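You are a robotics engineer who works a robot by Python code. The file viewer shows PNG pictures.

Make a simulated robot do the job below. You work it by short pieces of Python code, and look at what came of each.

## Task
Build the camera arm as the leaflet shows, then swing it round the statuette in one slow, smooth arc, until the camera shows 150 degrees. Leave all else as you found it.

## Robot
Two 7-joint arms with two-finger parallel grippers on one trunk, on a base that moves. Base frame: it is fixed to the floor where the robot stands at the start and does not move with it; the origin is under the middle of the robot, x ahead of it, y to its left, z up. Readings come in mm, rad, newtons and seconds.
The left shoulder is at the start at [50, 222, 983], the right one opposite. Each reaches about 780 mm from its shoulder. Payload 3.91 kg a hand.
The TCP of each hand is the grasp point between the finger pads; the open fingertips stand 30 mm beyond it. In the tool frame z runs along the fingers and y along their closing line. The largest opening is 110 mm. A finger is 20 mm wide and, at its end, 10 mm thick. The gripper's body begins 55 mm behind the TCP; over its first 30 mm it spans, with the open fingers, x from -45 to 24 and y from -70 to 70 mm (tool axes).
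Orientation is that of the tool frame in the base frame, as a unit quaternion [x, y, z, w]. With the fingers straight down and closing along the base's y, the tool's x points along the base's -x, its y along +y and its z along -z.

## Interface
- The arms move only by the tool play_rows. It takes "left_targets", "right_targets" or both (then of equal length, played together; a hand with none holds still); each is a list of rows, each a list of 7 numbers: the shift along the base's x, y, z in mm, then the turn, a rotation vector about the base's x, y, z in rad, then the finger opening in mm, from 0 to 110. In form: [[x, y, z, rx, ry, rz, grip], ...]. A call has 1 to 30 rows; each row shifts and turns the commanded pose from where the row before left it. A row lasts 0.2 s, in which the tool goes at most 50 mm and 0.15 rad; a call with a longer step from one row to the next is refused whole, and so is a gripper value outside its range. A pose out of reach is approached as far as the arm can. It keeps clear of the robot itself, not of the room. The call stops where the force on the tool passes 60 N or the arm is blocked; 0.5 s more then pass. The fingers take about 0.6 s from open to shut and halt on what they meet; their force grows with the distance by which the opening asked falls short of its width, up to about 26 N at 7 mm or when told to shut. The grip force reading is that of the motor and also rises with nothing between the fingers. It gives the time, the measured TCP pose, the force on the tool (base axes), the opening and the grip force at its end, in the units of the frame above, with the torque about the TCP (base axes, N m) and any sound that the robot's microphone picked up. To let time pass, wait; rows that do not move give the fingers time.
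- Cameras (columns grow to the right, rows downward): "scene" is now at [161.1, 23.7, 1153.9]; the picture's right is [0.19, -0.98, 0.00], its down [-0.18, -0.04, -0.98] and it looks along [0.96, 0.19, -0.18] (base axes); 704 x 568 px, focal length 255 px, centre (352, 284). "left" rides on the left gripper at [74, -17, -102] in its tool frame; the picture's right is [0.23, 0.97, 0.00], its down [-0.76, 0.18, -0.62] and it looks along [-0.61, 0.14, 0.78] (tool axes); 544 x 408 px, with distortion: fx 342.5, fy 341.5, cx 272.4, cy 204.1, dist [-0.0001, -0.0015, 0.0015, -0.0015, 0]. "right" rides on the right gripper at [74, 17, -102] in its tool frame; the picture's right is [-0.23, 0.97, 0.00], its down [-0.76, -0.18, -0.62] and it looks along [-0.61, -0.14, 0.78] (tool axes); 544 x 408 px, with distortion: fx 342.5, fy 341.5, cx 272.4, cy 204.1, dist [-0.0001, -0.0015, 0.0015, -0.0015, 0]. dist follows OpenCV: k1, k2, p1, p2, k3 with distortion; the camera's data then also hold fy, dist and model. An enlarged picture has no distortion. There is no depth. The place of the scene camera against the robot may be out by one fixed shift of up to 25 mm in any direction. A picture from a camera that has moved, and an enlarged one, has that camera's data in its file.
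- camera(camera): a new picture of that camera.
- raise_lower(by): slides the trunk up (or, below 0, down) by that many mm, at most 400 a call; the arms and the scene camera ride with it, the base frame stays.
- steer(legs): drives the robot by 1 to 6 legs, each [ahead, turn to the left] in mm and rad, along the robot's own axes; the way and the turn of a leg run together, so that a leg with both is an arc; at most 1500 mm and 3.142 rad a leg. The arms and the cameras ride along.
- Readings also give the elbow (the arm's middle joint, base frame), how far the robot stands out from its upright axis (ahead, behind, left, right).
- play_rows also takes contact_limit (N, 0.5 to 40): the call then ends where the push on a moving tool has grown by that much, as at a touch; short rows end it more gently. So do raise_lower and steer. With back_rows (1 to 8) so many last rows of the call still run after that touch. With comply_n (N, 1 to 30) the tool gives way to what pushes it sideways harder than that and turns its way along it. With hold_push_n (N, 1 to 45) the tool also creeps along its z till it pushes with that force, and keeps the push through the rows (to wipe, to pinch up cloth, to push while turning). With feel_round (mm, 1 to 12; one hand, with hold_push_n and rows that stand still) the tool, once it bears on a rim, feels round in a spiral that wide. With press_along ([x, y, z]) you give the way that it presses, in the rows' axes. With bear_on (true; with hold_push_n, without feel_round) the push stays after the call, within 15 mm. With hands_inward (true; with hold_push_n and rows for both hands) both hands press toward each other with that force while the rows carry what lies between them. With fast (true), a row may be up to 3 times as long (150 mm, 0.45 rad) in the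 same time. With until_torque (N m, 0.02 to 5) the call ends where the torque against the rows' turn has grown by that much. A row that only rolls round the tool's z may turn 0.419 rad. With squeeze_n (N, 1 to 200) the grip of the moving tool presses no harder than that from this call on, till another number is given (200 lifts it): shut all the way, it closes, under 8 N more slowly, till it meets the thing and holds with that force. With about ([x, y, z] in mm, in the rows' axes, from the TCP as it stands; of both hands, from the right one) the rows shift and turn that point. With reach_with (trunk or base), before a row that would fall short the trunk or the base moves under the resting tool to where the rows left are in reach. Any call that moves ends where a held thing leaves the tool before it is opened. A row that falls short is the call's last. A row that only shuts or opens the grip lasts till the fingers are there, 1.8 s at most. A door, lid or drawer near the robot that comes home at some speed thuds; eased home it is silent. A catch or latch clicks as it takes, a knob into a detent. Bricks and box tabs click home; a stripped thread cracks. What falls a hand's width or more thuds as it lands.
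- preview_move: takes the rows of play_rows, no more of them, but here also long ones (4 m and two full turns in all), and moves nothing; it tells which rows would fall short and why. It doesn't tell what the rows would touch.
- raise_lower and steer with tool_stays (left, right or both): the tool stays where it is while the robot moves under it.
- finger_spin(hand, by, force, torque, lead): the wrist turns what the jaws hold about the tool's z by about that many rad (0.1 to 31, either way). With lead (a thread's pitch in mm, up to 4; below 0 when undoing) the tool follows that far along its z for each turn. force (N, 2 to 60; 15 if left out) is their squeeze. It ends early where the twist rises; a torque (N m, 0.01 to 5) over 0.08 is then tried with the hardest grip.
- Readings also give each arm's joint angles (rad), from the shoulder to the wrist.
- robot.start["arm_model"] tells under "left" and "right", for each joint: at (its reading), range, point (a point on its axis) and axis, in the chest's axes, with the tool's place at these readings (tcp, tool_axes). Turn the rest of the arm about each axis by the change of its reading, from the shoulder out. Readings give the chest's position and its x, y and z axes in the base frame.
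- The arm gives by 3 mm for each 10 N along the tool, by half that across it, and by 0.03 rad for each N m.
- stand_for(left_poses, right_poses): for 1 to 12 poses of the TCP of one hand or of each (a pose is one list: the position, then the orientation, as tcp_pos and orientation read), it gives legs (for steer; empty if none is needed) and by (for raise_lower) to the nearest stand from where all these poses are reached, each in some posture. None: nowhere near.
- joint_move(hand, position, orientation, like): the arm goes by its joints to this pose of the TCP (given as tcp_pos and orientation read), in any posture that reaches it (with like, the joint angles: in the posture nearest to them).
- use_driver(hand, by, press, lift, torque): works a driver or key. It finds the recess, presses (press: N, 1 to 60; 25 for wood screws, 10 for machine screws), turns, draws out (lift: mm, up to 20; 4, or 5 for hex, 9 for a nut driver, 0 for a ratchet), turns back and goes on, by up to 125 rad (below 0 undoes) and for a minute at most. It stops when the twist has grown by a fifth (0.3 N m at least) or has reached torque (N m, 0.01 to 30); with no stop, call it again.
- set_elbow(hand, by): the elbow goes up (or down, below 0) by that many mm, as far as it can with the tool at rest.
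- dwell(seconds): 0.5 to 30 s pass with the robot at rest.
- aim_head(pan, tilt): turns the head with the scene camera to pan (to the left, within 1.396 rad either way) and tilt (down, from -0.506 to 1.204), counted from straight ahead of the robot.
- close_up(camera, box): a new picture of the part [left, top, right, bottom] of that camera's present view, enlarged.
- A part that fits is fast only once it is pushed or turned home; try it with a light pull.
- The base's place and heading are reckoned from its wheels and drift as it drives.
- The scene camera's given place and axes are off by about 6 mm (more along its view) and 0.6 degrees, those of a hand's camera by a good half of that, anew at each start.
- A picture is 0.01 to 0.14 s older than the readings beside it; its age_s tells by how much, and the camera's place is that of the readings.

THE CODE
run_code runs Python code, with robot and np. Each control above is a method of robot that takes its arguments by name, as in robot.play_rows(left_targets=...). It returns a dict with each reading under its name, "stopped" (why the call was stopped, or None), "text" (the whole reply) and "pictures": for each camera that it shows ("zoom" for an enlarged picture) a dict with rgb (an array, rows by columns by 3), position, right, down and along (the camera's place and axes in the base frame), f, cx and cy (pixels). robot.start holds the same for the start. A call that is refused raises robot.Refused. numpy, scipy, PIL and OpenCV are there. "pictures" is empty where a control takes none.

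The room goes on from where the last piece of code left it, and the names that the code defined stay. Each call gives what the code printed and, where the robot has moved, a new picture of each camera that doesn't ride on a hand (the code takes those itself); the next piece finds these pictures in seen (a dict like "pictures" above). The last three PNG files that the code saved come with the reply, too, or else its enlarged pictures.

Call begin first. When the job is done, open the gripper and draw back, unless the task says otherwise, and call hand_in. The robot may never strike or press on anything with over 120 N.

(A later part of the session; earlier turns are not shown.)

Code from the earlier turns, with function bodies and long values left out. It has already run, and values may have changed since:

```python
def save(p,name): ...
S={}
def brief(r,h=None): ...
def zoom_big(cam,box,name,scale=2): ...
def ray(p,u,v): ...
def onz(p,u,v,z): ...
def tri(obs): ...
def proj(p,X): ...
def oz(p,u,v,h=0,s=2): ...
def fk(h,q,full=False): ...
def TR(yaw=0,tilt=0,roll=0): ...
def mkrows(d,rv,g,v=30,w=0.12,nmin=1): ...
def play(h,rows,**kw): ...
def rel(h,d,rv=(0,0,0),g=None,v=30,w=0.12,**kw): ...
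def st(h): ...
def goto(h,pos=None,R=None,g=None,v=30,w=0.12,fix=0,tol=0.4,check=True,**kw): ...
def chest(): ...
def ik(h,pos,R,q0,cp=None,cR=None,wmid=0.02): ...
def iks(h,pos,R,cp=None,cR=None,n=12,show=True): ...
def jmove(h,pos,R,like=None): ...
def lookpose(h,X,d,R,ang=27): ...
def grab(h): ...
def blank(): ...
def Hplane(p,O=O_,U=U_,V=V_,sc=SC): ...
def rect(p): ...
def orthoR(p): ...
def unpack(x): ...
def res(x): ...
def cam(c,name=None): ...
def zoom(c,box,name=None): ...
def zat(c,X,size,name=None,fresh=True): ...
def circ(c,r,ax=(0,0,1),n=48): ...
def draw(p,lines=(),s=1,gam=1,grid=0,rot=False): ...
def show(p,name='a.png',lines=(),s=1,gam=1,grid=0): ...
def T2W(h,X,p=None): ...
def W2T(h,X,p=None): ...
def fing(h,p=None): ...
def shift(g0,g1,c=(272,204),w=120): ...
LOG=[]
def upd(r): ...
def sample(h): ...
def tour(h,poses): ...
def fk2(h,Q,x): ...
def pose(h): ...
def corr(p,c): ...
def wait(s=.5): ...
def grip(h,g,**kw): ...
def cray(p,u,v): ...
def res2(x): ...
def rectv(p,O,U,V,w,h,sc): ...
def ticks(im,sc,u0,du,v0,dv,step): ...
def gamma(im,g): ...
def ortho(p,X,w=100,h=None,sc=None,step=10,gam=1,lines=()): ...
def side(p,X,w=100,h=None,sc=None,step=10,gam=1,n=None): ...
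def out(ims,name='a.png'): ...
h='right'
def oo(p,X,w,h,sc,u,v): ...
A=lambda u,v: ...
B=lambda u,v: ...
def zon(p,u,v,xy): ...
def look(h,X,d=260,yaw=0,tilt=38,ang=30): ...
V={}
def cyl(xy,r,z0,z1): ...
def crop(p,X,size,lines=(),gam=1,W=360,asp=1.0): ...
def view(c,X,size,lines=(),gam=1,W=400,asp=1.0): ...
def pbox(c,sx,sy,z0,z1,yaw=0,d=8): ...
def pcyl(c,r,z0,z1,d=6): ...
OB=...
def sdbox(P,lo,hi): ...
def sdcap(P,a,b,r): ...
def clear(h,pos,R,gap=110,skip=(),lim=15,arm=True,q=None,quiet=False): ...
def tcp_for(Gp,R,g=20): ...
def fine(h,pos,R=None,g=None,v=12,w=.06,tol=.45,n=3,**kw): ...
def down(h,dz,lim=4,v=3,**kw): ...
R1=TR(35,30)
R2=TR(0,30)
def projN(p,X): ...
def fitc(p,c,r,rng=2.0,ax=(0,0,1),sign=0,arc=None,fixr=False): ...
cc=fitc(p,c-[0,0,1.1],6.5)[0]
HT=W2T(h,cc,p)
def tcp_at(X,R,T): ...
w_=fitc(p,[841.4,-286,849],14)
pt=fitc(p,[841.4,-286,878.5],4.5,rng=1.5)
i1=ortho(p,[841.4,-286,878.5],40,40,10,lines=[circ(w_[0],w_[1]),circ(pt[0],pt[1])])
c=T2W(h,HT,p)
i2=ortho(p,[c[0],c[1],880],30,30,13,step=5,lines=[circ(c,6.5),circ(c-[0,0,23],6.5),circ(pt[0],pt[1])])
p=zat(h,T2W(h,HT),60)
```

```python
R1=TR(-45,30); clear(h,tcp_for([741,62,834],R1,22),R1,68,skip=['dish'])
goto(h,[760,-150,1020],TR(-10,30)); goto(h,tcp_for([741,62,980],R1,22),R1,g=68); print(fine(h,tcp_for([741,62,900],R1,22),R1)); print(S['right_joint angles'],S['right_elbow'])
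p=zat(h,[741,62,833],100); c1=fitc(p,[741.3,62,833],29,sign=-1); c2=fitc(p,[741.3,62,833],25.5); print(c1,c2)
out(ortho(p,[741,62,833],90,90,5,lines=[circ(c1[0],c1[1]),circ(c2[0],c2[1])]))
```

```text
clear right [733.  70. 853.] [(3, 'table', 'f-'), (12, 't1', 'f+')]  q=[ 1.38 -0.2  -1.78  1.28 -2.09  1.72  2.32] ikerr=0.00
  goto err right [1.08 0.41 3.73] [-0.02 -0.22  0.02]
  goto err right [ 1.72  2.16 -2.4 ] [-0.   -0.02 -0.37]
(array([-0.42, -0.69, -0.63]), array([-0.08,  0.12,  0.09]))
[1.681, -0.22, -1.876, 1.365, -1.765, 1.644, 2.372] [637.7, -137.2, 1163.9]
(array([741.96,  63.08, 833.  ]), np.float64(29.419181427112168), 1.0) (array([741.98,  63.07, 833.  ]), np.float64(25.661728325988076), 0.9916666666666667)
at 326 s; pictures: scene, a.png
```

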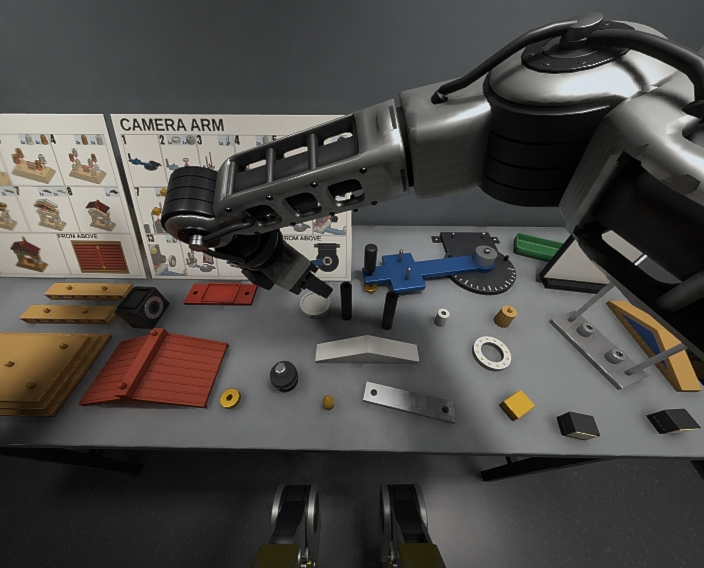

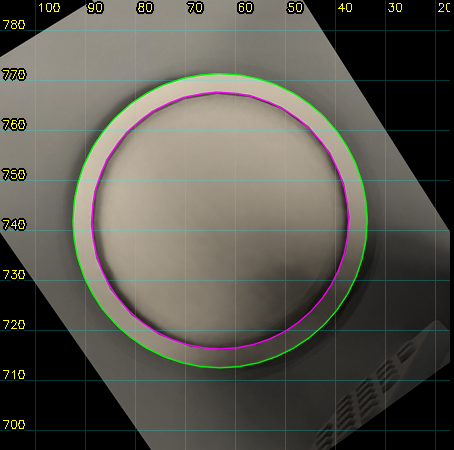

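```python
tg=tcp_for([742,63,839.3],R1,16)
print(fine(h,tg+[0,0,20],R1,n=2)); print(fine(h,tg,R1,v=4,contact_limit=5)); st(h)
grip(h,0,squeeze_n=18); st(h); zg=T2W(h,[0,0,16])[2]
rel(h,[0,0,15],v=5); rel(h,[-10,10,100]); wait(); st(h)
p=zat(h,T2W(h,[0,0,18]),90); c=T2W(h,[0,0,16],p)+[0,0,833.5-zg]; c2=fitc(p,c,25.6); print(c,c2); HT=W2T(h,c2[0],p); print(HT)
goto(h,tcp_at([780,-150,980],R2,HT),TR(-10,30)); goto(h,tcp_at([800,-286.5,940],R2,HT),R2)
print(fine(h,tcp_at([843-42,-286.5,902],R2,HT),R2,v=20))
p=zat(h,[835,-286.5,875],90); c1=fitc(p,[843,-286.5,871],21,arc=(-100,100)); c3=fitc(p,[843,-286.5,871],6.5); c2=fitc(p,T2W(h,HT,p),25.6); print(c1,c3,c2,T2W(h,HT,p))
out(ortho(p,[835,-286.5,871],70,70,6,lines=[circ(c1[0],c1[1]),circ(c2[0],c2[1]),circ(c3[0],c3[1])]))
```

```text
(array([-0.96,  0.23, -0.5 ]), array([-0.07,  0.1 ,  0.16]))
(array([-0.32,  0.09,  0.47]), array([0.18, 0.12, 0.07]))
right: p=[736.66  68.56 852.69] F=[0.3, 0.4, 0.6] T=[0.0, -0.02, -0.01] gap=67.8 gf=0.1 t=331.3
right: p=[736.19  68.67 852.58] F=[0.1, 0.4, 0.4] T=[0.01, 0.0, -0.02] gap=57.4 gf=15.5 t=332.5
right: p=[724.07  81.53 970.59] F=[-0.1, -0.6, -1.3] T=[0.02, 0.0, 0.01] gap=57.4 gf=15.6 t=335.3
[729.86  75.67 951.49] (array([729.86,  75.98, 951.49]), np.float64(25.678135783187646), 0.8333333333333334)
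[-2.82 -0.22 20.43]
  goto err right [-0.65  2.75  5.45] [-0.04 -0.18  0.41]
  goto err right [-3.52  0.16 -1.68] [-0.19  0.15  0.12]
(array([ 0.54, -0.7 , -0.64]), array([ 0.28, -0.1 , -0.12]))
(array([ 843.3 , -286.71,  871.  ]), np.float64(21.159931192918425), 1.0) (array([ 843.1 , -286.74,  871.  ]), np.float64(6.440065816397465), 0.6083333333333333) (array([ 800.59, -286.32,  902.3 ]), np.float64(25.717091453170468), 0.6416666666666667) [ 800.59 -286.14  902.3 ]
at 341 s; pictures: scene, a.png
```

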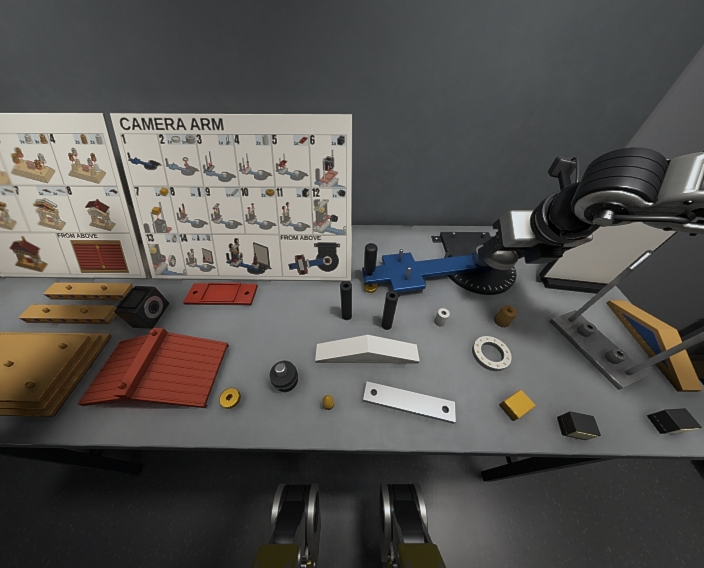

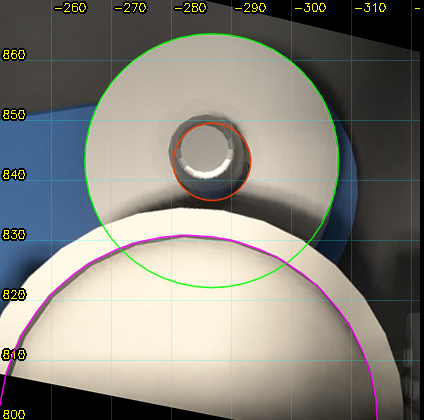

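```python
HT=W2T(h,c2[0],p); PIV=np.array([843.2,-286.6,879.])
print(fine(h,tcp_at([843.2,-286.6,897],R2,HT),R2,v=10,tol=.35,n=4))
r=down(h,16,lim=5,v=1); wait(); st(h); print(T2W(h,HT))
```

```text
(array([-0.09,  0.74, -0.62]), array([ 0.24,  0.42, -0.12]))
STOP right stopped in row 16 (right hand): the force on the tool changed by as much as was asked; the commanded pose now lies on the row's line, as far along as the tool got
  went down 14.4 of 16.0 [0.2, 0.3, 1.1] [0.02, 0.03, -0.04]
right: p=[ 835.81 -286.53  902.46] F=[0.1, -0.2, 0.6] T=[-0.02, 0.02, -0.01] gap=57.4 gf=15.5 t=349.2
[ 843.72 -286.55  883.41]
at 349 s; pictures: scene
```

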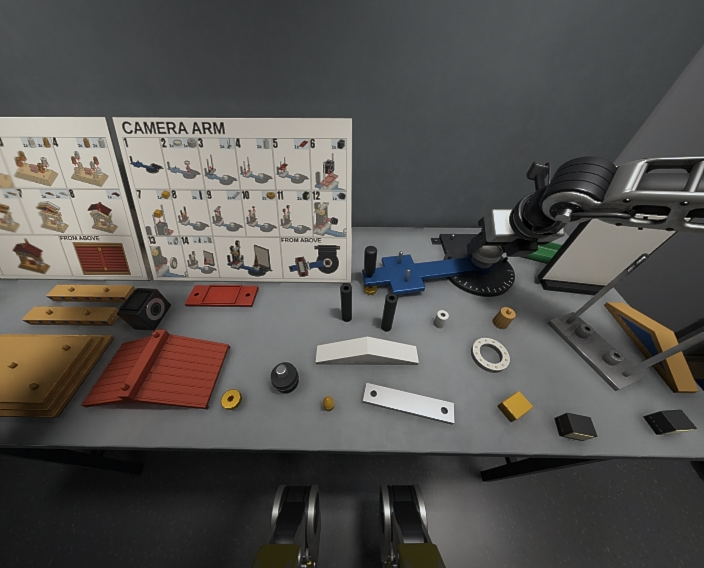

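```python
grip(h,74); rel(h,[0,0,20],v=8); rel(h,[-20,0,100]); del OB['dish']; OB['riser']=np.vstack([pcyl(PIV,21,848,871),pcyl(PIV,29.5,871,884)])
goto(h,[700,-260,1100],TR(60,10),g=40)
R1=TR(109,0); goto(h,[603,-438,1080],R1); print(fine(h,[603,-438,1045],R1)); print(S['right_joint angles'],S['right_elbow'])
pa=zat(h,[640,-425,830],190); pb=zat(h,[603,-438,1000],40)
upd(robot.aim_head(pan=-0.85,tilt=0.6)); wait(); sa=zat('scene',[603,-438,1000],70); sb=zat('scene',[843,-286,870],100)
out([ortho(pa,[650,-422,843],100,150,3.6),draw(pb,gam=.6)],'a.png'); out([draw(sa,gam=.6),crop(sb,[843,-286,870],90)[0]],'b.png')
```

```text
goto err right [-2.89  2.39 -3.55] [ 0.14 -0.02  0.06]
  goto err right [-0.56 -2.9   2.53] [0.12 0.02 0.13]
(array([-0.03, -0.26,  0.89]), array([ 0.24, -0.13, -0.14]))
[2.023, 1.677, -1.67, 2.037, -1.454, 1.908, -1.522] [343.8, -519.0, 1137.6]
at 361 s; pictures: scene, a.png, b.png
```

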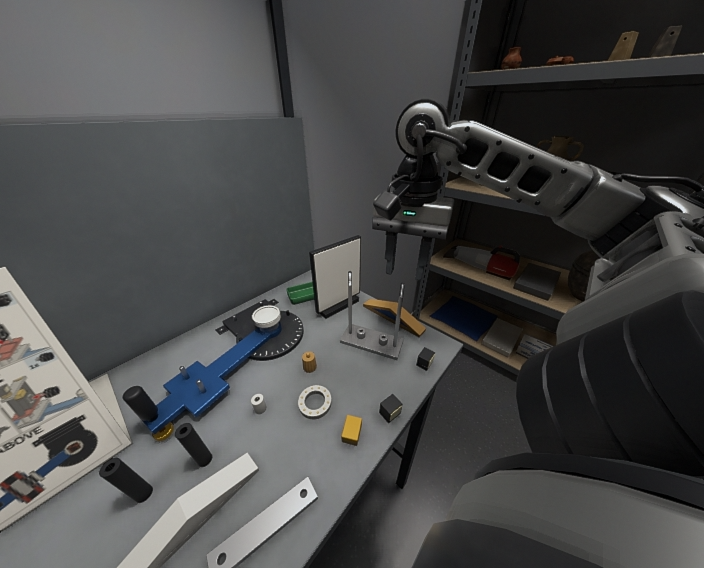

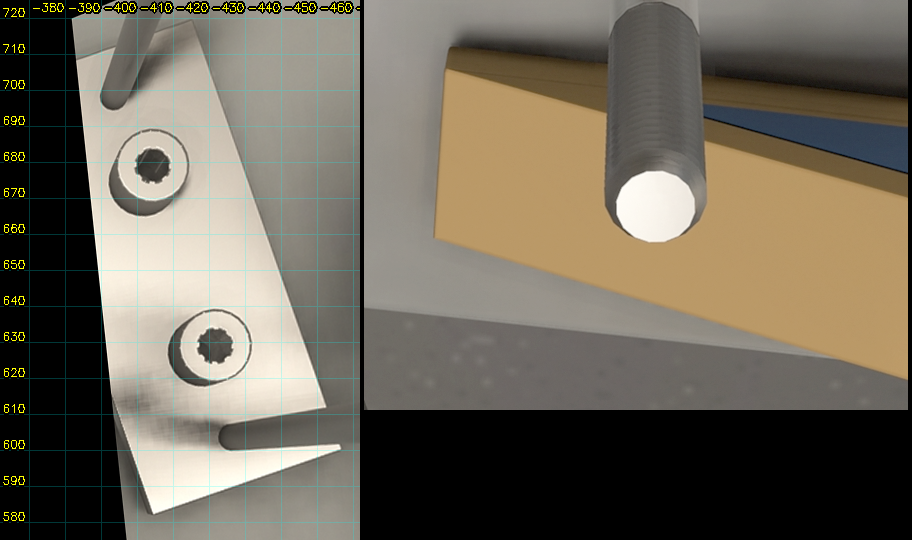

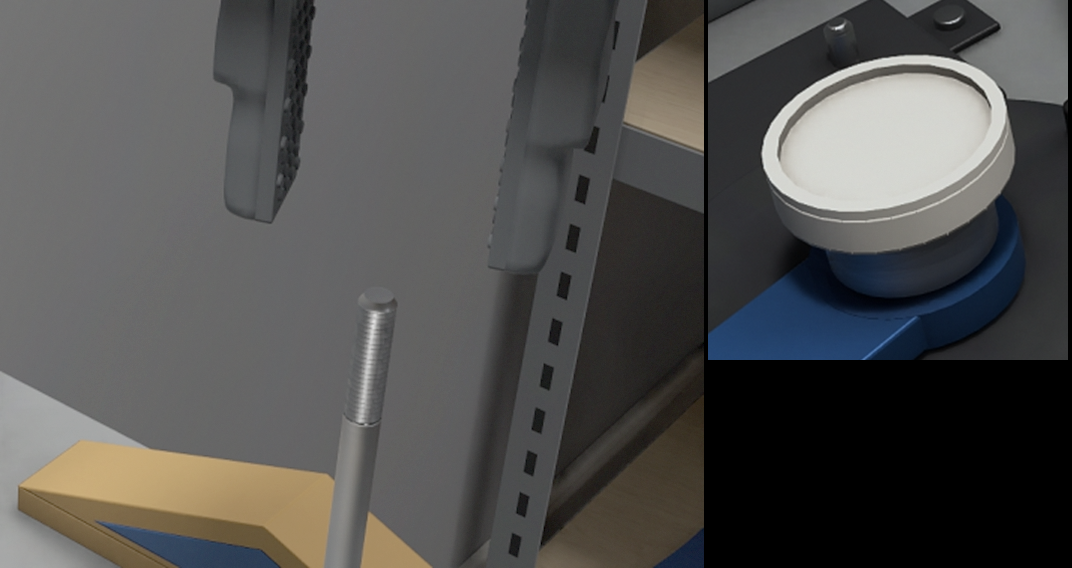

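```python
X,e=tri([(pb,291.5,206),(sa,377,295)]); print(X,e,pb['position'],sa['position'])
for z in(841,843,845):
    b1=fitc(pa,[679,-414,z],10); b2=fitc(pa,[629,-431.5,z],10); print(b1,b2,np.linalg.norm(b1[0]-b2[0]),np.degrees(np.arctan2(*(b1[0]-b2[0])[1::-1])))
for a,b in [((679.5,-408.9),(679,-414.3)),((627.5,-427),(629,-431.7))]:
    print(tri([(V['car'],*proj(V['car'],[*a,828])),(pa,*proj(pa,[*b,843]))]))
print('thread end',zon(sa,362,420,X))
print(fitc(pb,X,3.2,rng=1))
```

```text
[ 602.8  -440.18  997.18] [1.67, 1.67] [ 595.47 -365.12 1140.51] [ 418.9   -92.33 1257.5 ]
(array([ 679.46, -414.52,  841.  ]), np.float64(9.705143140252584), 1.0) (array([ 629.23, -431.93,  841.  ]), np.float64(9.654469032956007), 0.925) 53.16343501651279 19.11003177990111
(array([ 678.9 , -414.19,  843.  ]), np.float64(9.639712565506272), 1.0) (array([ 629.  , -431.48,  843.  ]), np.float64(9.590112312013371), 0.925) 52.80811495489152 19.109178088752717
(array([ 678.34, -413.86,  845.  ]), np.float64(9.575362317979918), 1.0) (array([ 628.77, -431.03,  845.  ]), np.float64(9.525877324648603), 0.925) 52.4528855799069 19.108954293839822
(array([ 676.94, -413.08,  850.35]), [0.0, 0.0])
(array([ 628.04, -430.1 ,  850.35]), [0.14, 0.14])
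thread end [ 601.08 -441.08  966.28]
(array([ 604.02, -439.  ,  997.18]), np.float64(3.0174793999881504), 1.0)
at 361 s; pictures: none, as the robot has not moved
```

```python
print(fine(h,[603.5,-439.6,1035],R1,n=2)); print(fine(h,[603.5,-439.6,975],R1,v=8,contact_limit=6)); wait(1); st(h)
grip(h,0,squeeze_n=200); wait(); st(h); z0=pose(h)[0][2]
rel(h,[0,0,20],v=3); wait(1.5); st(h)
pa=zat(h,[640,-425,863],190); out(ortho(pa,[650,-422,865],100,150,3.6),'a.png')
dz=pose(h)[0][2]-z0
b1=fitc(pa,[678.3,-413.9,845+dz],9.6); b2=fitc(pa,[628.8,-431,845+dz],9.6); print(b1,b2)
sa=zat('scene',[650,-422,870],200,'b.png')
```

```text
(array([-0.16,  0.25, -1.5 ]), array([-0.15, -0.45, -0.13]))
(array([-0.93,  0.11, -0.06]), array([ 0.23, -0.14, -0.01]))
right: p=[ 604.45 -439.68  975.09] F=[0.6, 0.1, -0.1] T=[0.0, -0.02, 0.0] gap=40.5 gf=0.0 t=368.1
right: p=[ 604.17 -439.79  975.22] F=[-1.3, -0.1, 0.3] T=[-0.03, -0.09, -0.03] gap=7.2 gf=26.3 t=369.2
right: p=[ 605.37 -438.07  995.34] F=[0.6, 1.4, 2.6] T=[-0.03, 0.06, 0.0] gap=7.2 gf=26.0 t=372.6
(array([ 677.23, -414.03,  865.12]), np.float64(8.443222419775415), 0.425) (array([ 628.55, -430.23,  865.12]), np.float64(9.069187229904932), 0.4083333333333333)
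at 373 s; pictures: scene, a.png, b.png
```

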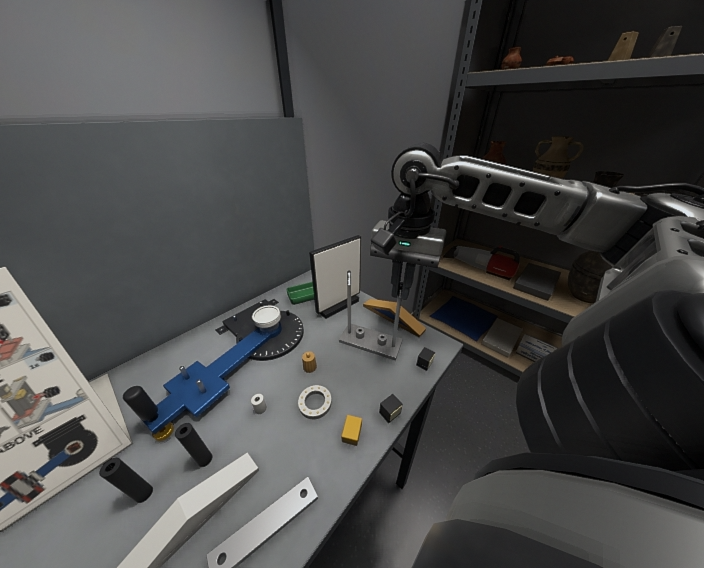

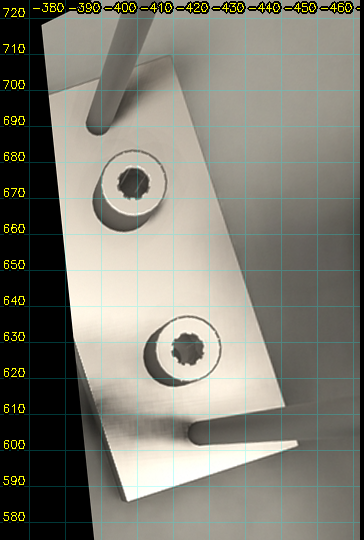

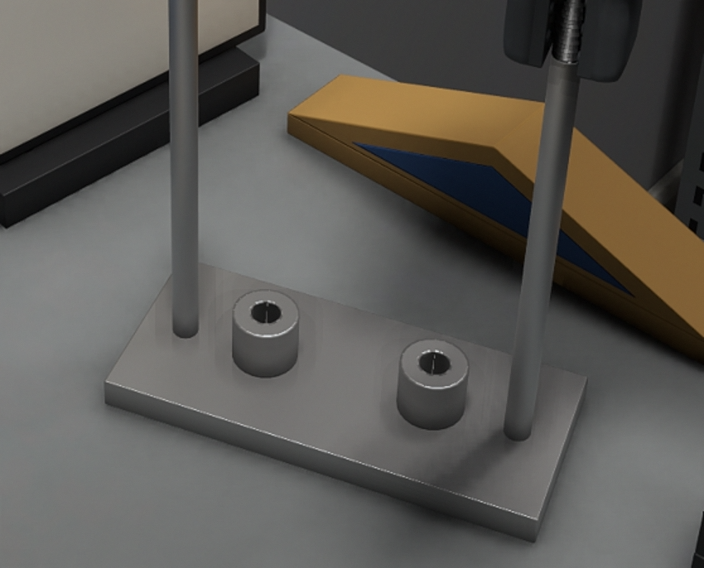

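```python
for d in(-3,-3,3,3):
    r=rel(h,[0,0,d],v=1); a=S['right_wrist_force']; wait(1); print(d,a,end=' '); st(h)
grip(h,40); wait(1); st(h)
```

```text
-3 [0.4, 2.0, 7.7] right: p=[ 605.58 -438.46  995.49] F=[1.6, 1.5, 7.2] T=[-0.01, 0.1, 0.0] gap=7.2 gf=25.9 t=374.3
-3 [1.4, 0.0, 13.7] right: p=[ 605.71 -438.73  995.91] F=[0.9, 0.1, 14.0] T=[0.04, 0.18, 0.02] gap=7.2 gf=25.9 t=376.0
3 [1.1, -0.3, 8.4] right: p=[ 605.4  -438.47  995.94] F=[0.7, 0.0, 9.1] T=[0.01, 0.1, 0.03] gap=7.2 gf=25.9 t=377.9
3 [0.4, 1.1, 1.3] right: p=[ 605.68 -437.89  996.13] F=[1.3, 0.7, 2.3] T=[-0.01, 0.02, 0.0] gap=7.2 gf=25.2 t=379.7
right: p=[ 605.02 -438.39  994.53] F=[0.0, -0.1, -0.1] T=[-0.01, -0.02, 0.01] gap=40.3 gf=0.0 t=381.3
at 381 s; pictures: scene
```

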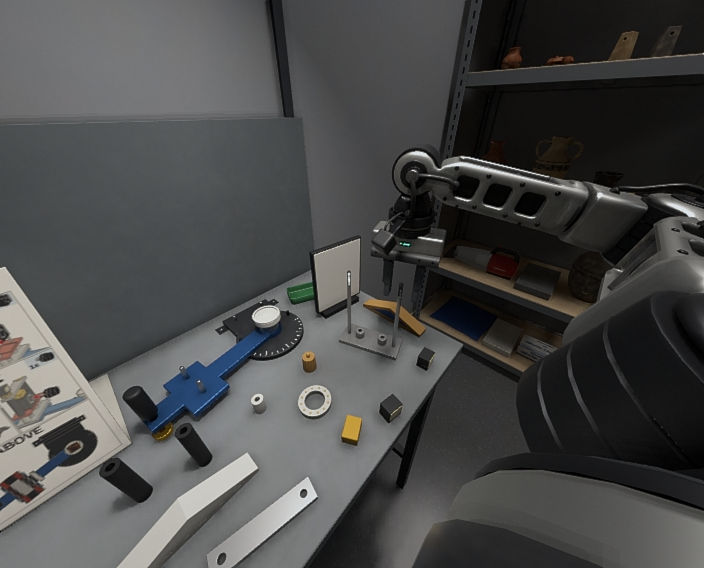

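```python
rel(h,[0,0,90],v=20)
CC=np.array([656.2,-421.4]); CA=19.5
def u2(a): return np.array([np.cos(np.radians(a)),np.sin(np.radians(a)),0])
def carr_ob(c,a,z): return np.vstack([pbox(c,130,58,z,z+8,a)]+[pcyl(c[:2]+s*53*u2(a)[:2],4,z+8,z+176,d=3) for s in(1,-1)])
OB['carriage']=carr_ob(CC,CA,820)
for tilt in(45,50,55):
    R=TR(CA-90,tilt); clear(h,tcp_for([*CC,841],R,25),R,74.6)
    R=TR(98.6,tilt); clear(h,tcp_for([816,-113.5,841+26],R,25),R,74.6)
```

```text
clear right [ 650. -405.  859.] [(1, 'carriage', 'F+'), (10, 'table', 'f-'), (12, 'column', 'body')]  q=[ 1.17  1.26 -1.73  2.21 -2.59  1.76  2.32] ikerr=0.00
clear right [ 819. -131.  885.] [(6, 'pins', 'f-'), (10, 'arm', 'f-')]  q=[ 1.21  0.67 -1.38  1.22 -1.04  1.21 -1.39] ikerr=0.00
clear right [ 650. -403.  857.] [(2, 'carriage', 'f-'), (6, 'column', 'body'), (10, 'table', 'f-')]  q=[ 1.22  1.21 -1.83  2.2  -2.66  1.82  2.38] ikerr=0.00
clear right [ 819. -132.  883.] [(6, 'pins', 'f-'), (10, 'arm', 'f-')]  q=[ 1.22  0.68 -1.43  1.17 -0.9   1.19 -1.49] ikerr=0.00
clear right [ 649. -402.  855.] [(2, 'carriage', 'f+'), (2, 'column', 'body'), (10, 'table', 'f+')]  q=[ 1.26  1.15 -1.94  2.18 -2.7   1.89  2.45] ikerr=0.00
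clear right [ 819. -134.  881.] [(6, 'pins', 'f-'), (10, 'arm', 'f-'), (14, 'carriage', 'fore')]  q=[ 1.18  0.67 -1.41  1.12 -0.82  1.21 -1.57] ikerr=0.00
at 383 s; pictures: scene
```

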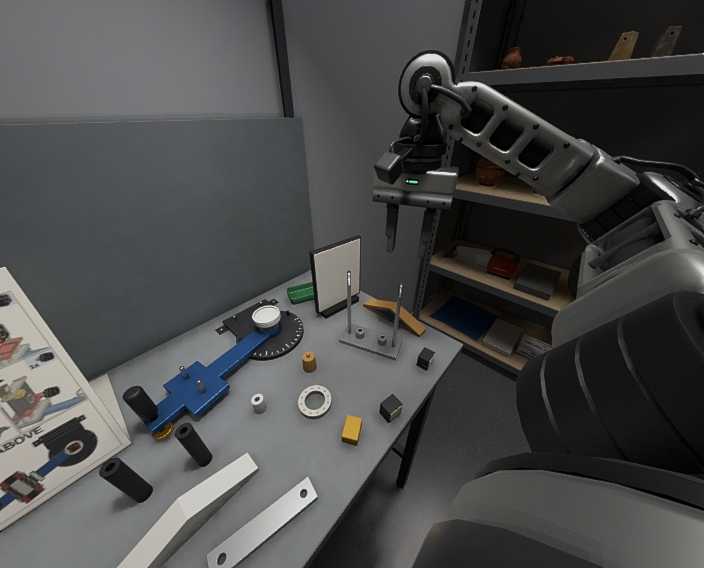

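```python
R1=TR(CA-90,47)
goto(h,[650,-300,1100],TR(20,15),g=66); goto(h,[630,-345,1060],TR(-50,35))
goto(h,tcp_for([*(CC-40*u2(CA-90)[:2]),930],R1,25),R1); print(S['right_joint angles'],S['right_elbow'])
print(fine(h,tcp_for([*(CC-25*u2(CA-90)[:2]),868],R1,25),R1))
p=zat(h,[*CC,845],125)
def bosses(p,c,a,z,rng=3):
    b=[fitc(p,np.array([*c[:2],z])+s*26.3*u2(a),9.6,rng=rng) for s in(1,-1)]; d=b[0][0]-b[1][0]
    print('  bosses',b,'spacing %.2f'%np.linalg.norm(d)); return (b[0][0]+b[1][0])/2,np.degrees(np.arctan2(d[1],d[0])),b
c,a,b=bosses(p,CC,CA,845); print(c,a)
out(ortho(p,[*CC,845],100,130,4,lines=[circ(x[0],x[1]) for x in b]))
```

```text
[1.625, 1.21, -1.92, 2.417, -2.321, 2.0, 2.393] [476.7, -493.7, 1141.7]
(array([1.17, 0.15, 0.64]), array([ 0.21, -0.01,  0.1 ]))
  bosses [(array([ 679.66, -412.61,  845.  ]), np.float64(9.698868397826155), 0.975), (array([ 629.44, -429.22,  845.  ]), np.float64(9.634134180611012), 0.9916666666666667)] spacing 52.89
[ 654.55 -420.92  845.  ] 18.294220287981457
at 393 s; pictures: scene, a.png
```

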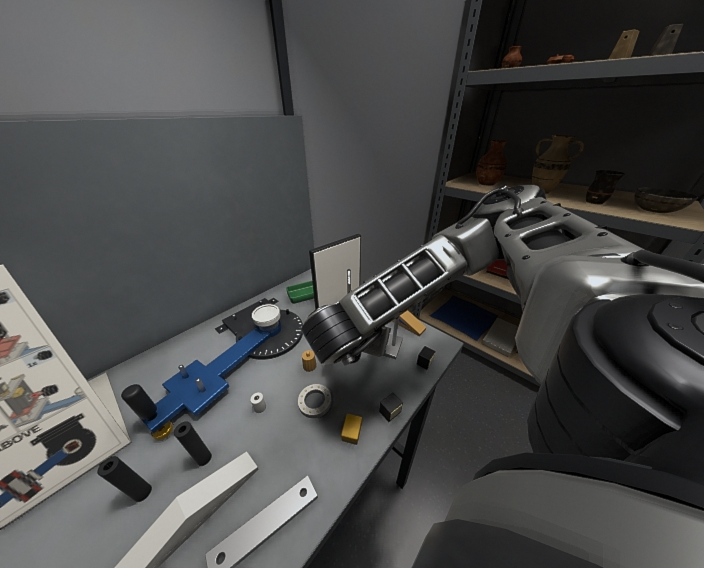

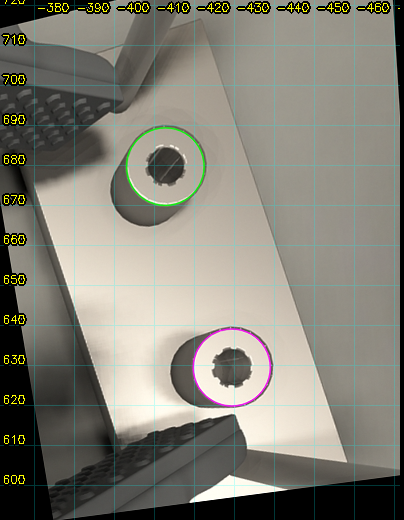

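```python
CC=c[:2]; CA=a; R1=TR(CA-90,47)
print(fine(h,tcp_for([*CC,859],R1,25),R1,v=6,tol=.35,n=4))
p=zat(h,[*CC,845],125); c,a,b=bosses(p,CC,CA,845); print(c,a,'offset in tool',W2T(h,c,p))
grip(h,74.6); wait(); st(h)
p=zat(h,[*CC,845],135); show(p,'a.png',s=1.3)
```

```text
(array([ 0.27,  1.46, -0.72]), array([-0.49,  0.26, -0.02]))
  bosses [(array([ 679.58, -412.61,  845.  ]), np.float64(9.721526004186282), 0.6916666666666667), (array([ 629.3 , -429.56,  845.  ]), np.float64(9.990639743367215), 0.675)] spacing 53.06
[ 654.44 -421.09  845.  ] 18.62156423418723 offset in tool [-11.37  -0.36  34.26]
right: p=[ 648.52 -405.04  876.77] F=[0.0, 0.2, 0.2] T=[0.03, -0.01, 0.01] gap=74.3 gf=0.0 t=397.8
at 398 s; pictures: scene, a.png
```

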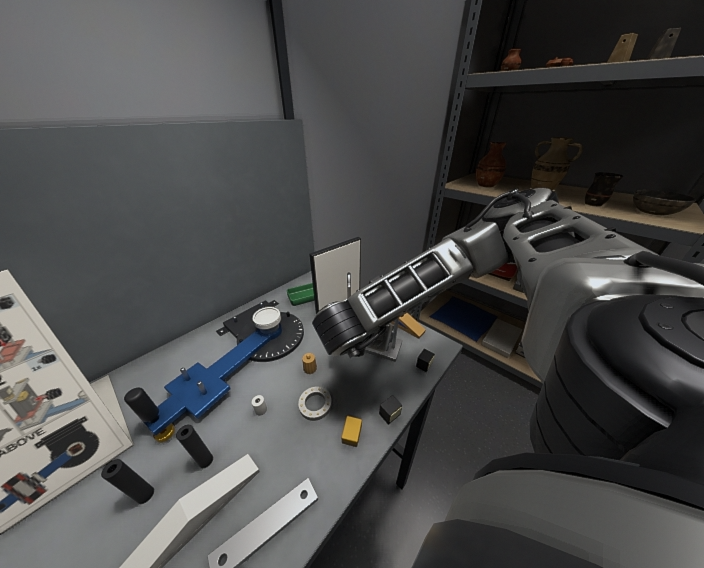

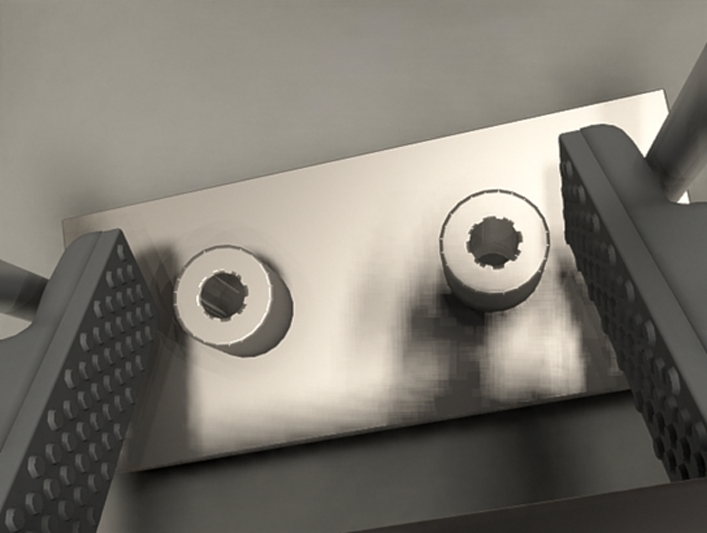

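```python
d=tcp_for([*c[:2],841],R1,25)-pose(h)[0]; print(d)
r=rel(h,d,v=1.5,contact_limit=4); wait(); st(h); print(T2W(h,[0,0,25]))
grip(h,0,squeeze_n=200); wait(); st(h)
p=zat(h,[*CC,845],125); c0,a0,b=bosses(p,CC,CA,845,rng=2); CT=W2T(h,c0,p); print(c0,a0,CT)
rel(h,[0,0,15],v=3); wait(1.5); st(h)
p=zat(h,T2W(h,CT),125); c1,a1,b=bosses(p,T2W(h,CT,p),CA,T2W(h,CT,p)[2],rng=2); print(W2T(h,c1,p),a1); show(p,'a.png',[circ(x[0],x[1]) for x in b])
```

```text
[  0.18   1.32 -18.72]
right: p=[ 647.93 -402.76  858.56] F=[0.5, 0.0, -0.1] T=[0.01, 0.02, -0.01] gap=74.2 gf=0.1 t=401.3
[ 653.76 -419.95  841.37]
right: p=[ 648.13 -402.83  858.6 ] F=[-0.3, -0.7, 0.1] T=[0.01, 0.04, 0.0] gap=71.5 gf=26.1 t=402.8
  bosses [(array([ 679.98, -412.12,  845.  ]), np.float64(9.827298623056569), 0.7583333333333333), (array([ 629.5 , -429.19,  845.  ]), np.float64(10.044848209653118), 0.8083333333333333)] spacing 53.29
[ 654.74 -420.66  845.  ] 18.68491312162734 [ 3.33 -0.27 23.19]
right: p=[ 647.46 -402.83  871.96] F=[-0.1, -0.2, -2.9] T=[0.05, -0.01, 0.03] gap=71.5 gf=26.3 t=405.7
  bosses [(array([ 679.31, -412.79,  858.63]), np.float64(9.821690861689605), 0.7666666666666667), (array([ 628.84, -429.85,  858.63]), np.float64(10.048369362473528), 0.825)] spacing 53.27
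[ 3.33 -0.26 23.19] 18.681817836753307
at 406 s; pictures: scene, a.png
```

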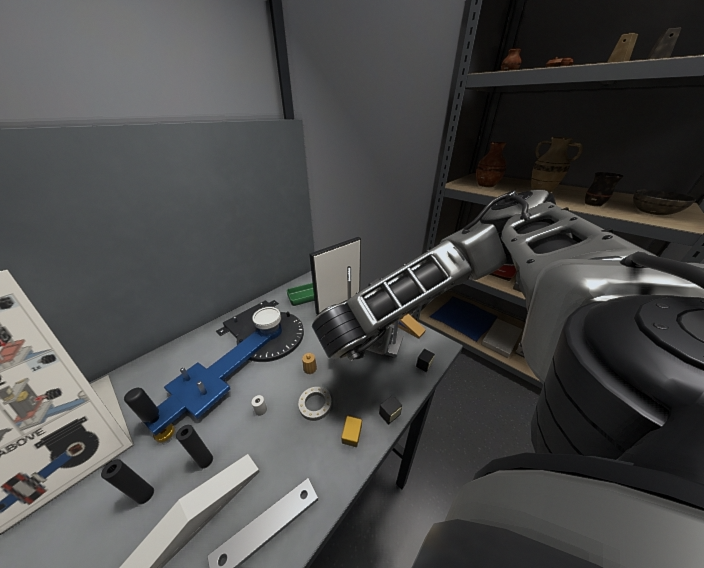

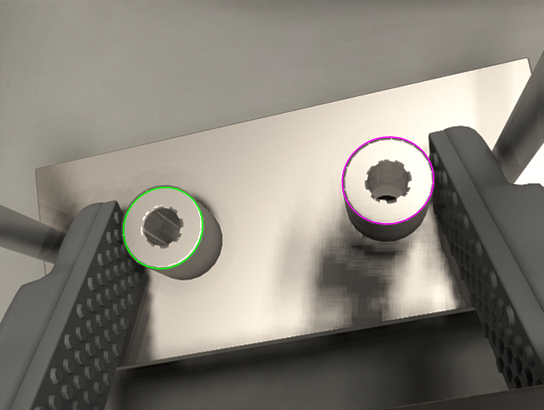

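```python
del OB['carriage']; dyaw=a1-90-(CA-90)  # boss line against the hand
def carry(h,X,R,T,**kw): return goto(h,tcp_at(X,R,T),R,**kw)
carry(h,[655,-415,975],R1,CT,v=15); carry(h,[690,-300,985],TR(-40,47),CT,v=20,w=.09); carry(h,[730,-200,985],TR(25,47),CT,v=20,w=.09)
R2=TR(98.6,47); carry(h,[815,-150,975],R2,CT,v=20,w=.09); print(S['right_joint angles'],S['right_elbow'])
print(fine(h,tcp_at([823,-160,925],R2,CT),R2)); st(h)
p=zat(h,[818,-130,880],150); show(p,'a.png',s=1.3,gam=.7,lines=[circ([842.5,-109,877],2.5),circ([790.5,-117,877],2.5)])
upd(robot.aim_head(pan=-0.2,tilt=0.8)); wait()
```

```text
STOP right stopped in row 7 (right hand): the held thing left the tool; the commanded pose is now the measured one
  goto err right [-1.05  1.47 38.87] [ 0.24 -0.14 -0.21]
  >> right hand out of reach, approached as far as the arm can: row 7 (row 7: joint 4 at its end (1 is at the shoulder); short by 9.0 mm and 0.035 rad)
  goto err right [2.   8.36 2.92] [ 0.13 -0.47  2.24]
Traceback (most recent call last):
  File "code53", line 4, in <module>
    carry(h,[655,-415,975],R1,CT,v=15); carry(h,[690,-300,985],TR(-40,47),CT,v=20,w=.09); carry(h,[730,-200,985],TR(25,47),CT,v=20,w=.09)
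                                                                                          ~~~~~^^^^^^^^^^^^^^^^^^^^^^^^^^^^^^^^^^^^^^^^^^
  File "code53", line 3, in carry
    def carry(h,X,R,T,**kw): return goto(h,tcp_at(X,R,T),R,**kw)
                                    ~~~~^^^^^^^^^^^^^^^^^^^^^^^^
  File "code13", line 10, in goto
    if 'every row is in reach' not in t: raise RuntimeError('preview: '+t)
                                         ^^^^^^^^^^^^^^^^^^^^^^^^^^^^^^^^^
RuntimeError: preview: right hand would fall short: row 1 (row 1: joint 4 at its end (1 is at the shoulder); short by 92.0 mm and 1.134 rad; another posture of the arm reaches the last pose; with reach_with the robot looks for a place from which the rows are in reach)
at 409 s; pictures: scene
```

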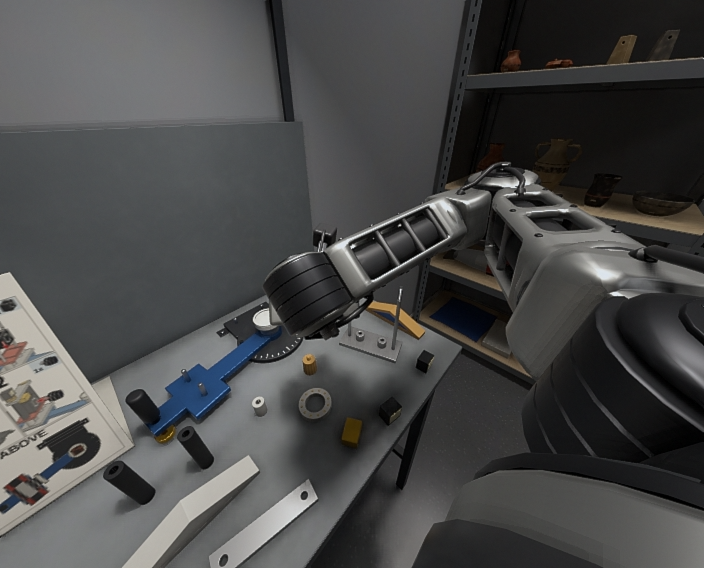

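```python
for l in LOG[-3:]: print({k:v for k,v in l.items() if k.startswith('right') or k in('stopped','clock') or 'sound' in k or 'heard' in k})
print(S['text'][-400:])
class Stop(Exception): pass
def play(h,rows,**kw):
    r=None
    for i in range(0,len(rows),30):
        r=upd(robot.play_rows(**{h+'_targets':rows[i:i+30]},**kw))
        for l in r['text'].split('\n'):
            if any(w in l for w in('sound','heard','short','click','thud','microphone')) and not l.startswith('stopped'): print('  >>',l)
        if r['stopped']:
            print('STOP',h,r['stopped'][:150])
            if 'as much as was asked' not in r['stopped']: raise Stop(r['stopped'])
            break
    return r
grip(h,70); goto(h,[760,-260,1080],TR(-10,30)); wait()
sa=zat('scene',[650,-422,880],330,'b.png')
```

```text
{'stopped': None, 'clock': 405.7, 'right_tcp_pos': [646.3, -403.2, 872.1], 'right_orientation': [0.745, -0.539, 0.321, 0.228], 'right_wrist_force': [-0.1, -0.2, -2.9], 'right_mean force': [0.14, -0.1, -3.47], 'right_torque': [0.05, -0.01, 0.03], 'right_finger_gap': 71.5, 'right_grip_force': 26.3, 'right_joint angles': [1.41, 1.234, -1.976, 2.231, -2.541, 1.77, 2.403], 'right_elbow': [466.1, -497.0, 1120.5]}
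{'stopped': 'stopped in row 7 (right hand): the held thing left the tool; the commanded pose is now the measured one', 'clock': 407.5, 'right_tcp_pos': [649.5, -397.8, 950.3], 'right_orientation': [0.744, -0.535, 0.324, 0.235], 'right_wrist_force': [-0.1, -0.2, -0.4], 'right_torque': [0.01, 0.05, -0.01], 'right_finger_gap': 0.1, 'right_grip_force': 18.7, 'right_joint angles': [1.541, 1.295, -1.831, 2.339, -2.393, 1.932, 2.26], 'right_elbow': [451.5, -503.4, 1138.4], "right joints allow a turn about the tool's z of": [0.698, -5.411]}
{'stopped': None, 'clock': 409.2, 'right_tcp_pos': [672.0, -295.7, 996.5], 'right_orientation': [0.857, -0.329, 0.369, 0.146], 'right_wrist_force': [0.2, -0.1, 1.2], 'right_torque': [-0.01, -0.02, 0.02], 'right_finger_gap': 0.1, 'right_grip_force': 18.4, 'right_joint angles': [1.614, 1.119, -1.744, 2.508, -2.375, 1.901, 2.039], 'right_elbow': [501.8, -481.7, 1155.4], 'right hand out of reach, approached as far as the arm can': 'row 7 (row 7: joint 4 at its end (1 is at the shoulder); short by 9.0 mm and 0.035 rad)', "right joints allow a turn about the tool's z of": [1.047, -5.236]}
lder); short by 9.0 mm and 0.035 rad)
right joints allow a turn about the tool's z of: [1.047, -5.236]
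trunk travel left (down, up): [-391.0, 92.0]
robot x, y, heading: [301.5, 3.3, -0.005]
stands out: [461.0, 293.0, 568.0, 541.0]
chest position: [303.4, -0.1, 1152.2]
chest axes: [[1.0, 0.0007, 0.0001], [-0.0007, 1.0, 0.0001], [-0.0001, -0.0001, 1.0]]
head pan, tilt: [-0.85, 0.599]
stops so far: 1
  goto err right [-3.56 -0.43  0.15] [-0.27  0.09 -0.06]
at 412 s; pictures: scene, b.png
```

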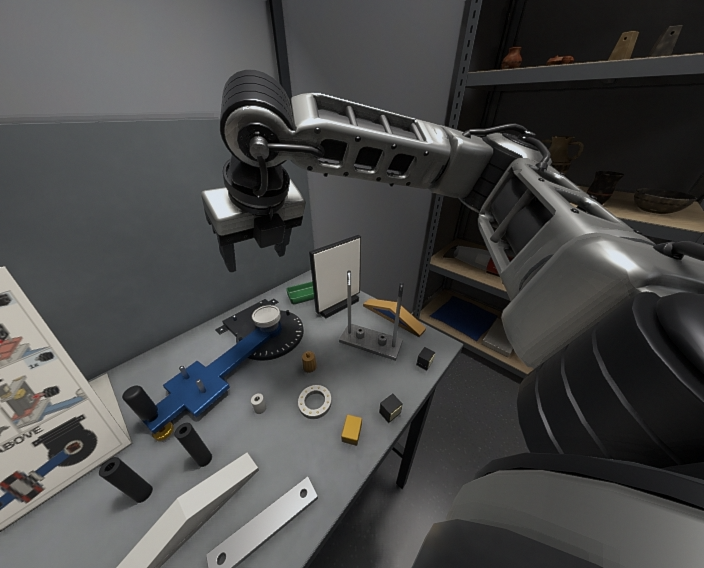

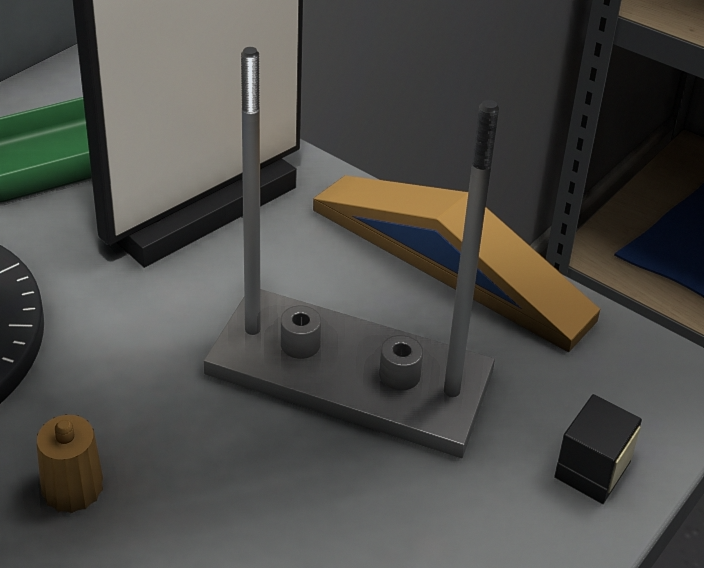

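```python
upd(robot.aim_head(pan=-0.3,tilt=0.3))
goto(h,[720,-130,1110],TR(60,5),g=70); goto(h,[700,-90,1130],TR(160,0)); wait()
p=zat('scene',T2W(h,[40,0,-90]),260); t,R=p['tool'][h]; print(W2T(h,p['position'],p))
i1=ticks(gamma(rectv(p,T2W(h,[57,0,-90],p),R.apply([0,1,0]),R.apply([0,0,1]),150,170,3.2),.5),3.2,-75,1,-90-85,1,10)
goto(h,[700,-90,1130],TR(70,0)); goto(h,[700,-90,1130],TR(-18,0)); wait()
p=zat('scene',T2W(h,[-30,0,-90]),260); t,R=p['tool'][h]; print(W2T(h,p['position'],p))
i2=ticks(gamma(rectv(p,T2W(h,[-40,0,-90],p),R.apply([0,-1,0]),R.apply([0,0,1]),150,170,3.2),.5),3.2,75,-1,-90-85,1,10)
out([i1,i2])
```

```text
[ 239.18  -37.34 -163.92]
[-238.3    27.67 -165.27]
at 427 s; pictures: scene, a.png
```

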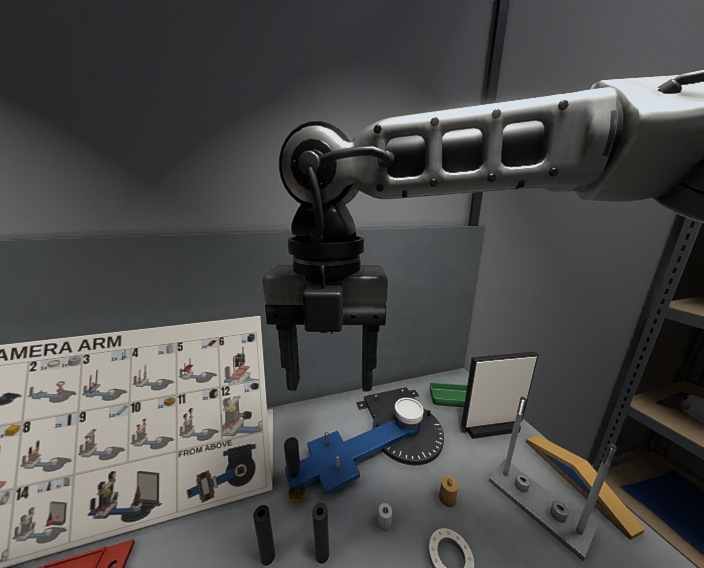

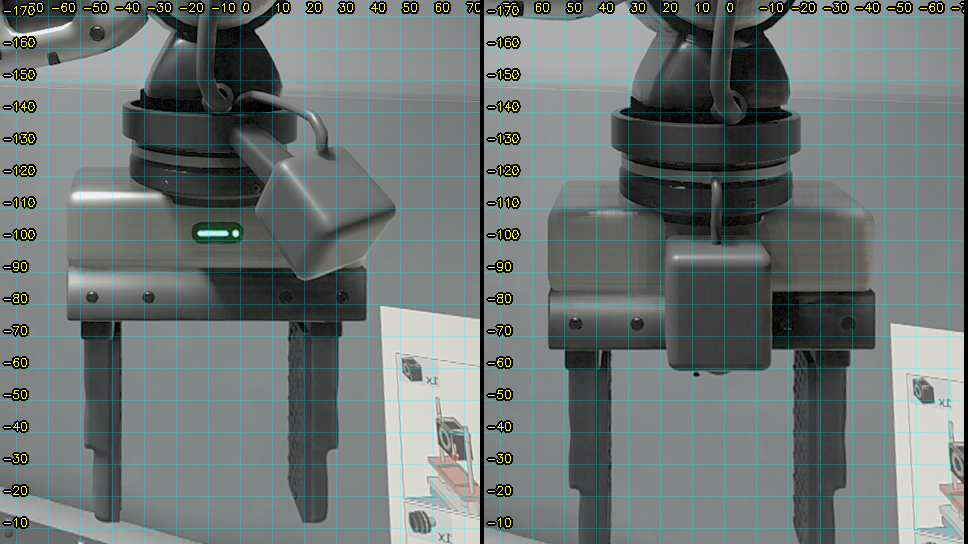

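```python
R1=TR(18.3,0); goto(h,[680,-300,1100],TR(10,0),g=72); goto(h,[655,-421,1060],R1); print(fine(h,[655,-421,1035],R1,n=2)); print(S['right_joint angles'])
p=zat(h,[*CC,845],150); c,a,b=bosses(p,CC,CA,845,rng=4); print(c,a)
out(ortho(p,[*CC,845],120,140,3.6,lines=[circ(x[0],x[1]) for x in b]))
upd(robot.aim_head(pan=-0.95,tilt=0.65)); wait()
```

```text
goto err right [-3.07 -0.96 -0.58] [ 0.21 -0.32 -0.08]
(array([ 0.54, -0.33,  0.1 ]), array([ 0.28,  0.01, -0.09]))
[2.293, 1.496, -2.051, 1.918, -1.445, 1.782, 0.103]
  bosses [(array([ 678.64, -411.84,  845.  ]), np.float64(9.752387575684951), 0.7583333333333333), (array([ 629.01, -428.18,  845.  ]), np.float64(9.535294530491647), 0.95)] spacing 52.26
[ 653.82 -420.01  845.  ] 18.22226576560471
at 434 s; pictures: scene, a.png
```

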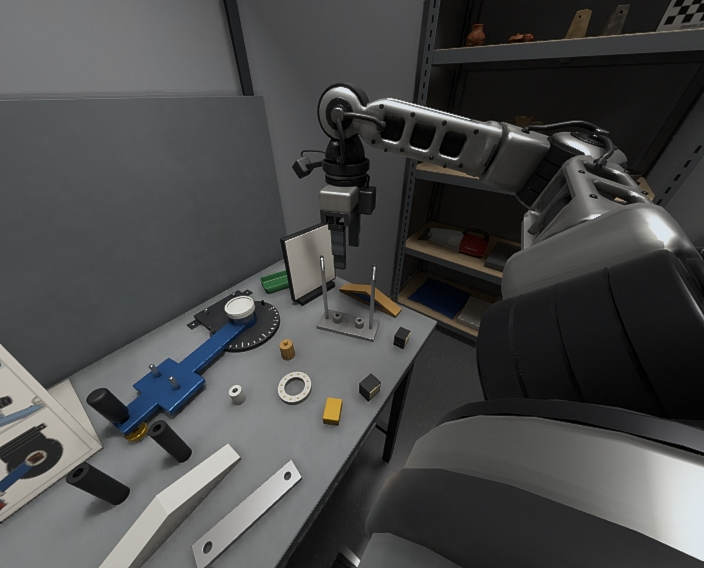

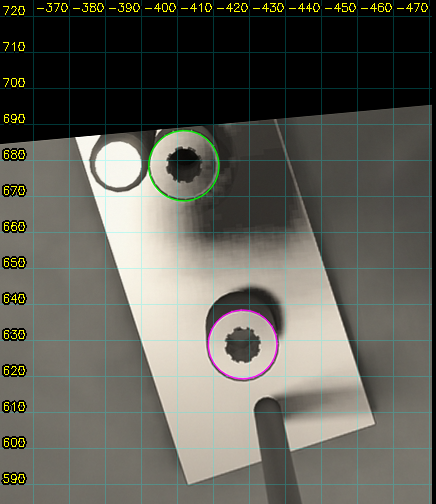

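```python
CC=np.array([654,-420.3]); CA=18.2; R1=TR(CA,0); off=R1.apply([0.5,1.5,0])
print(fine(h,np.r_[CC,945]+off,R1,v=10,contact_limit=3)); st(h)
p=zat(h,[*CC,845],130); c,a,b=bosses(p,CC,CA,845,rng=2); print(W2T(h,c,p),a)
r=down(h,30,lim=2.5,v=1.5); st(h)
sa=zat('scene',[*CC,985],220); show(sa,'a.png',gam=.6,s=1.3)
```

```text
(array([ 0.2 , -0.59, -0.05]), array([-0.16, -0.1 , -0.13]))
right: p=[ 654.74 -420.98  945.05] F=[-0.4, 1.0, -0.6] T=[0.0, -0.02, 0.01] gap=71.7 gf=0.0 t=439.9
  bosses [(array([ 678.21, -411.85,  845.  ]), np.float64(9.840232689785253), 0.7916666666666666), (array([ 628.29, -428.09,  845.  ]), np.float64(9.631280622286782), 0.9333333333333333)] spacing 52.50
[ -1.1   -0.86 100.3 ] 18.018190462915022
  went down 30.7 of 30.0 [1.0, -1.0, 0.2] [0.01, -0.01, 0.01]
right: p=[ 655.07 -419.91  914.35] F=[1.0, -1.0, 0.2] T=[0.01, -0.01, 0.01] gap=71.7 gf=0.1 t=444.4
at 444 s; pictures: scene, a.png
```

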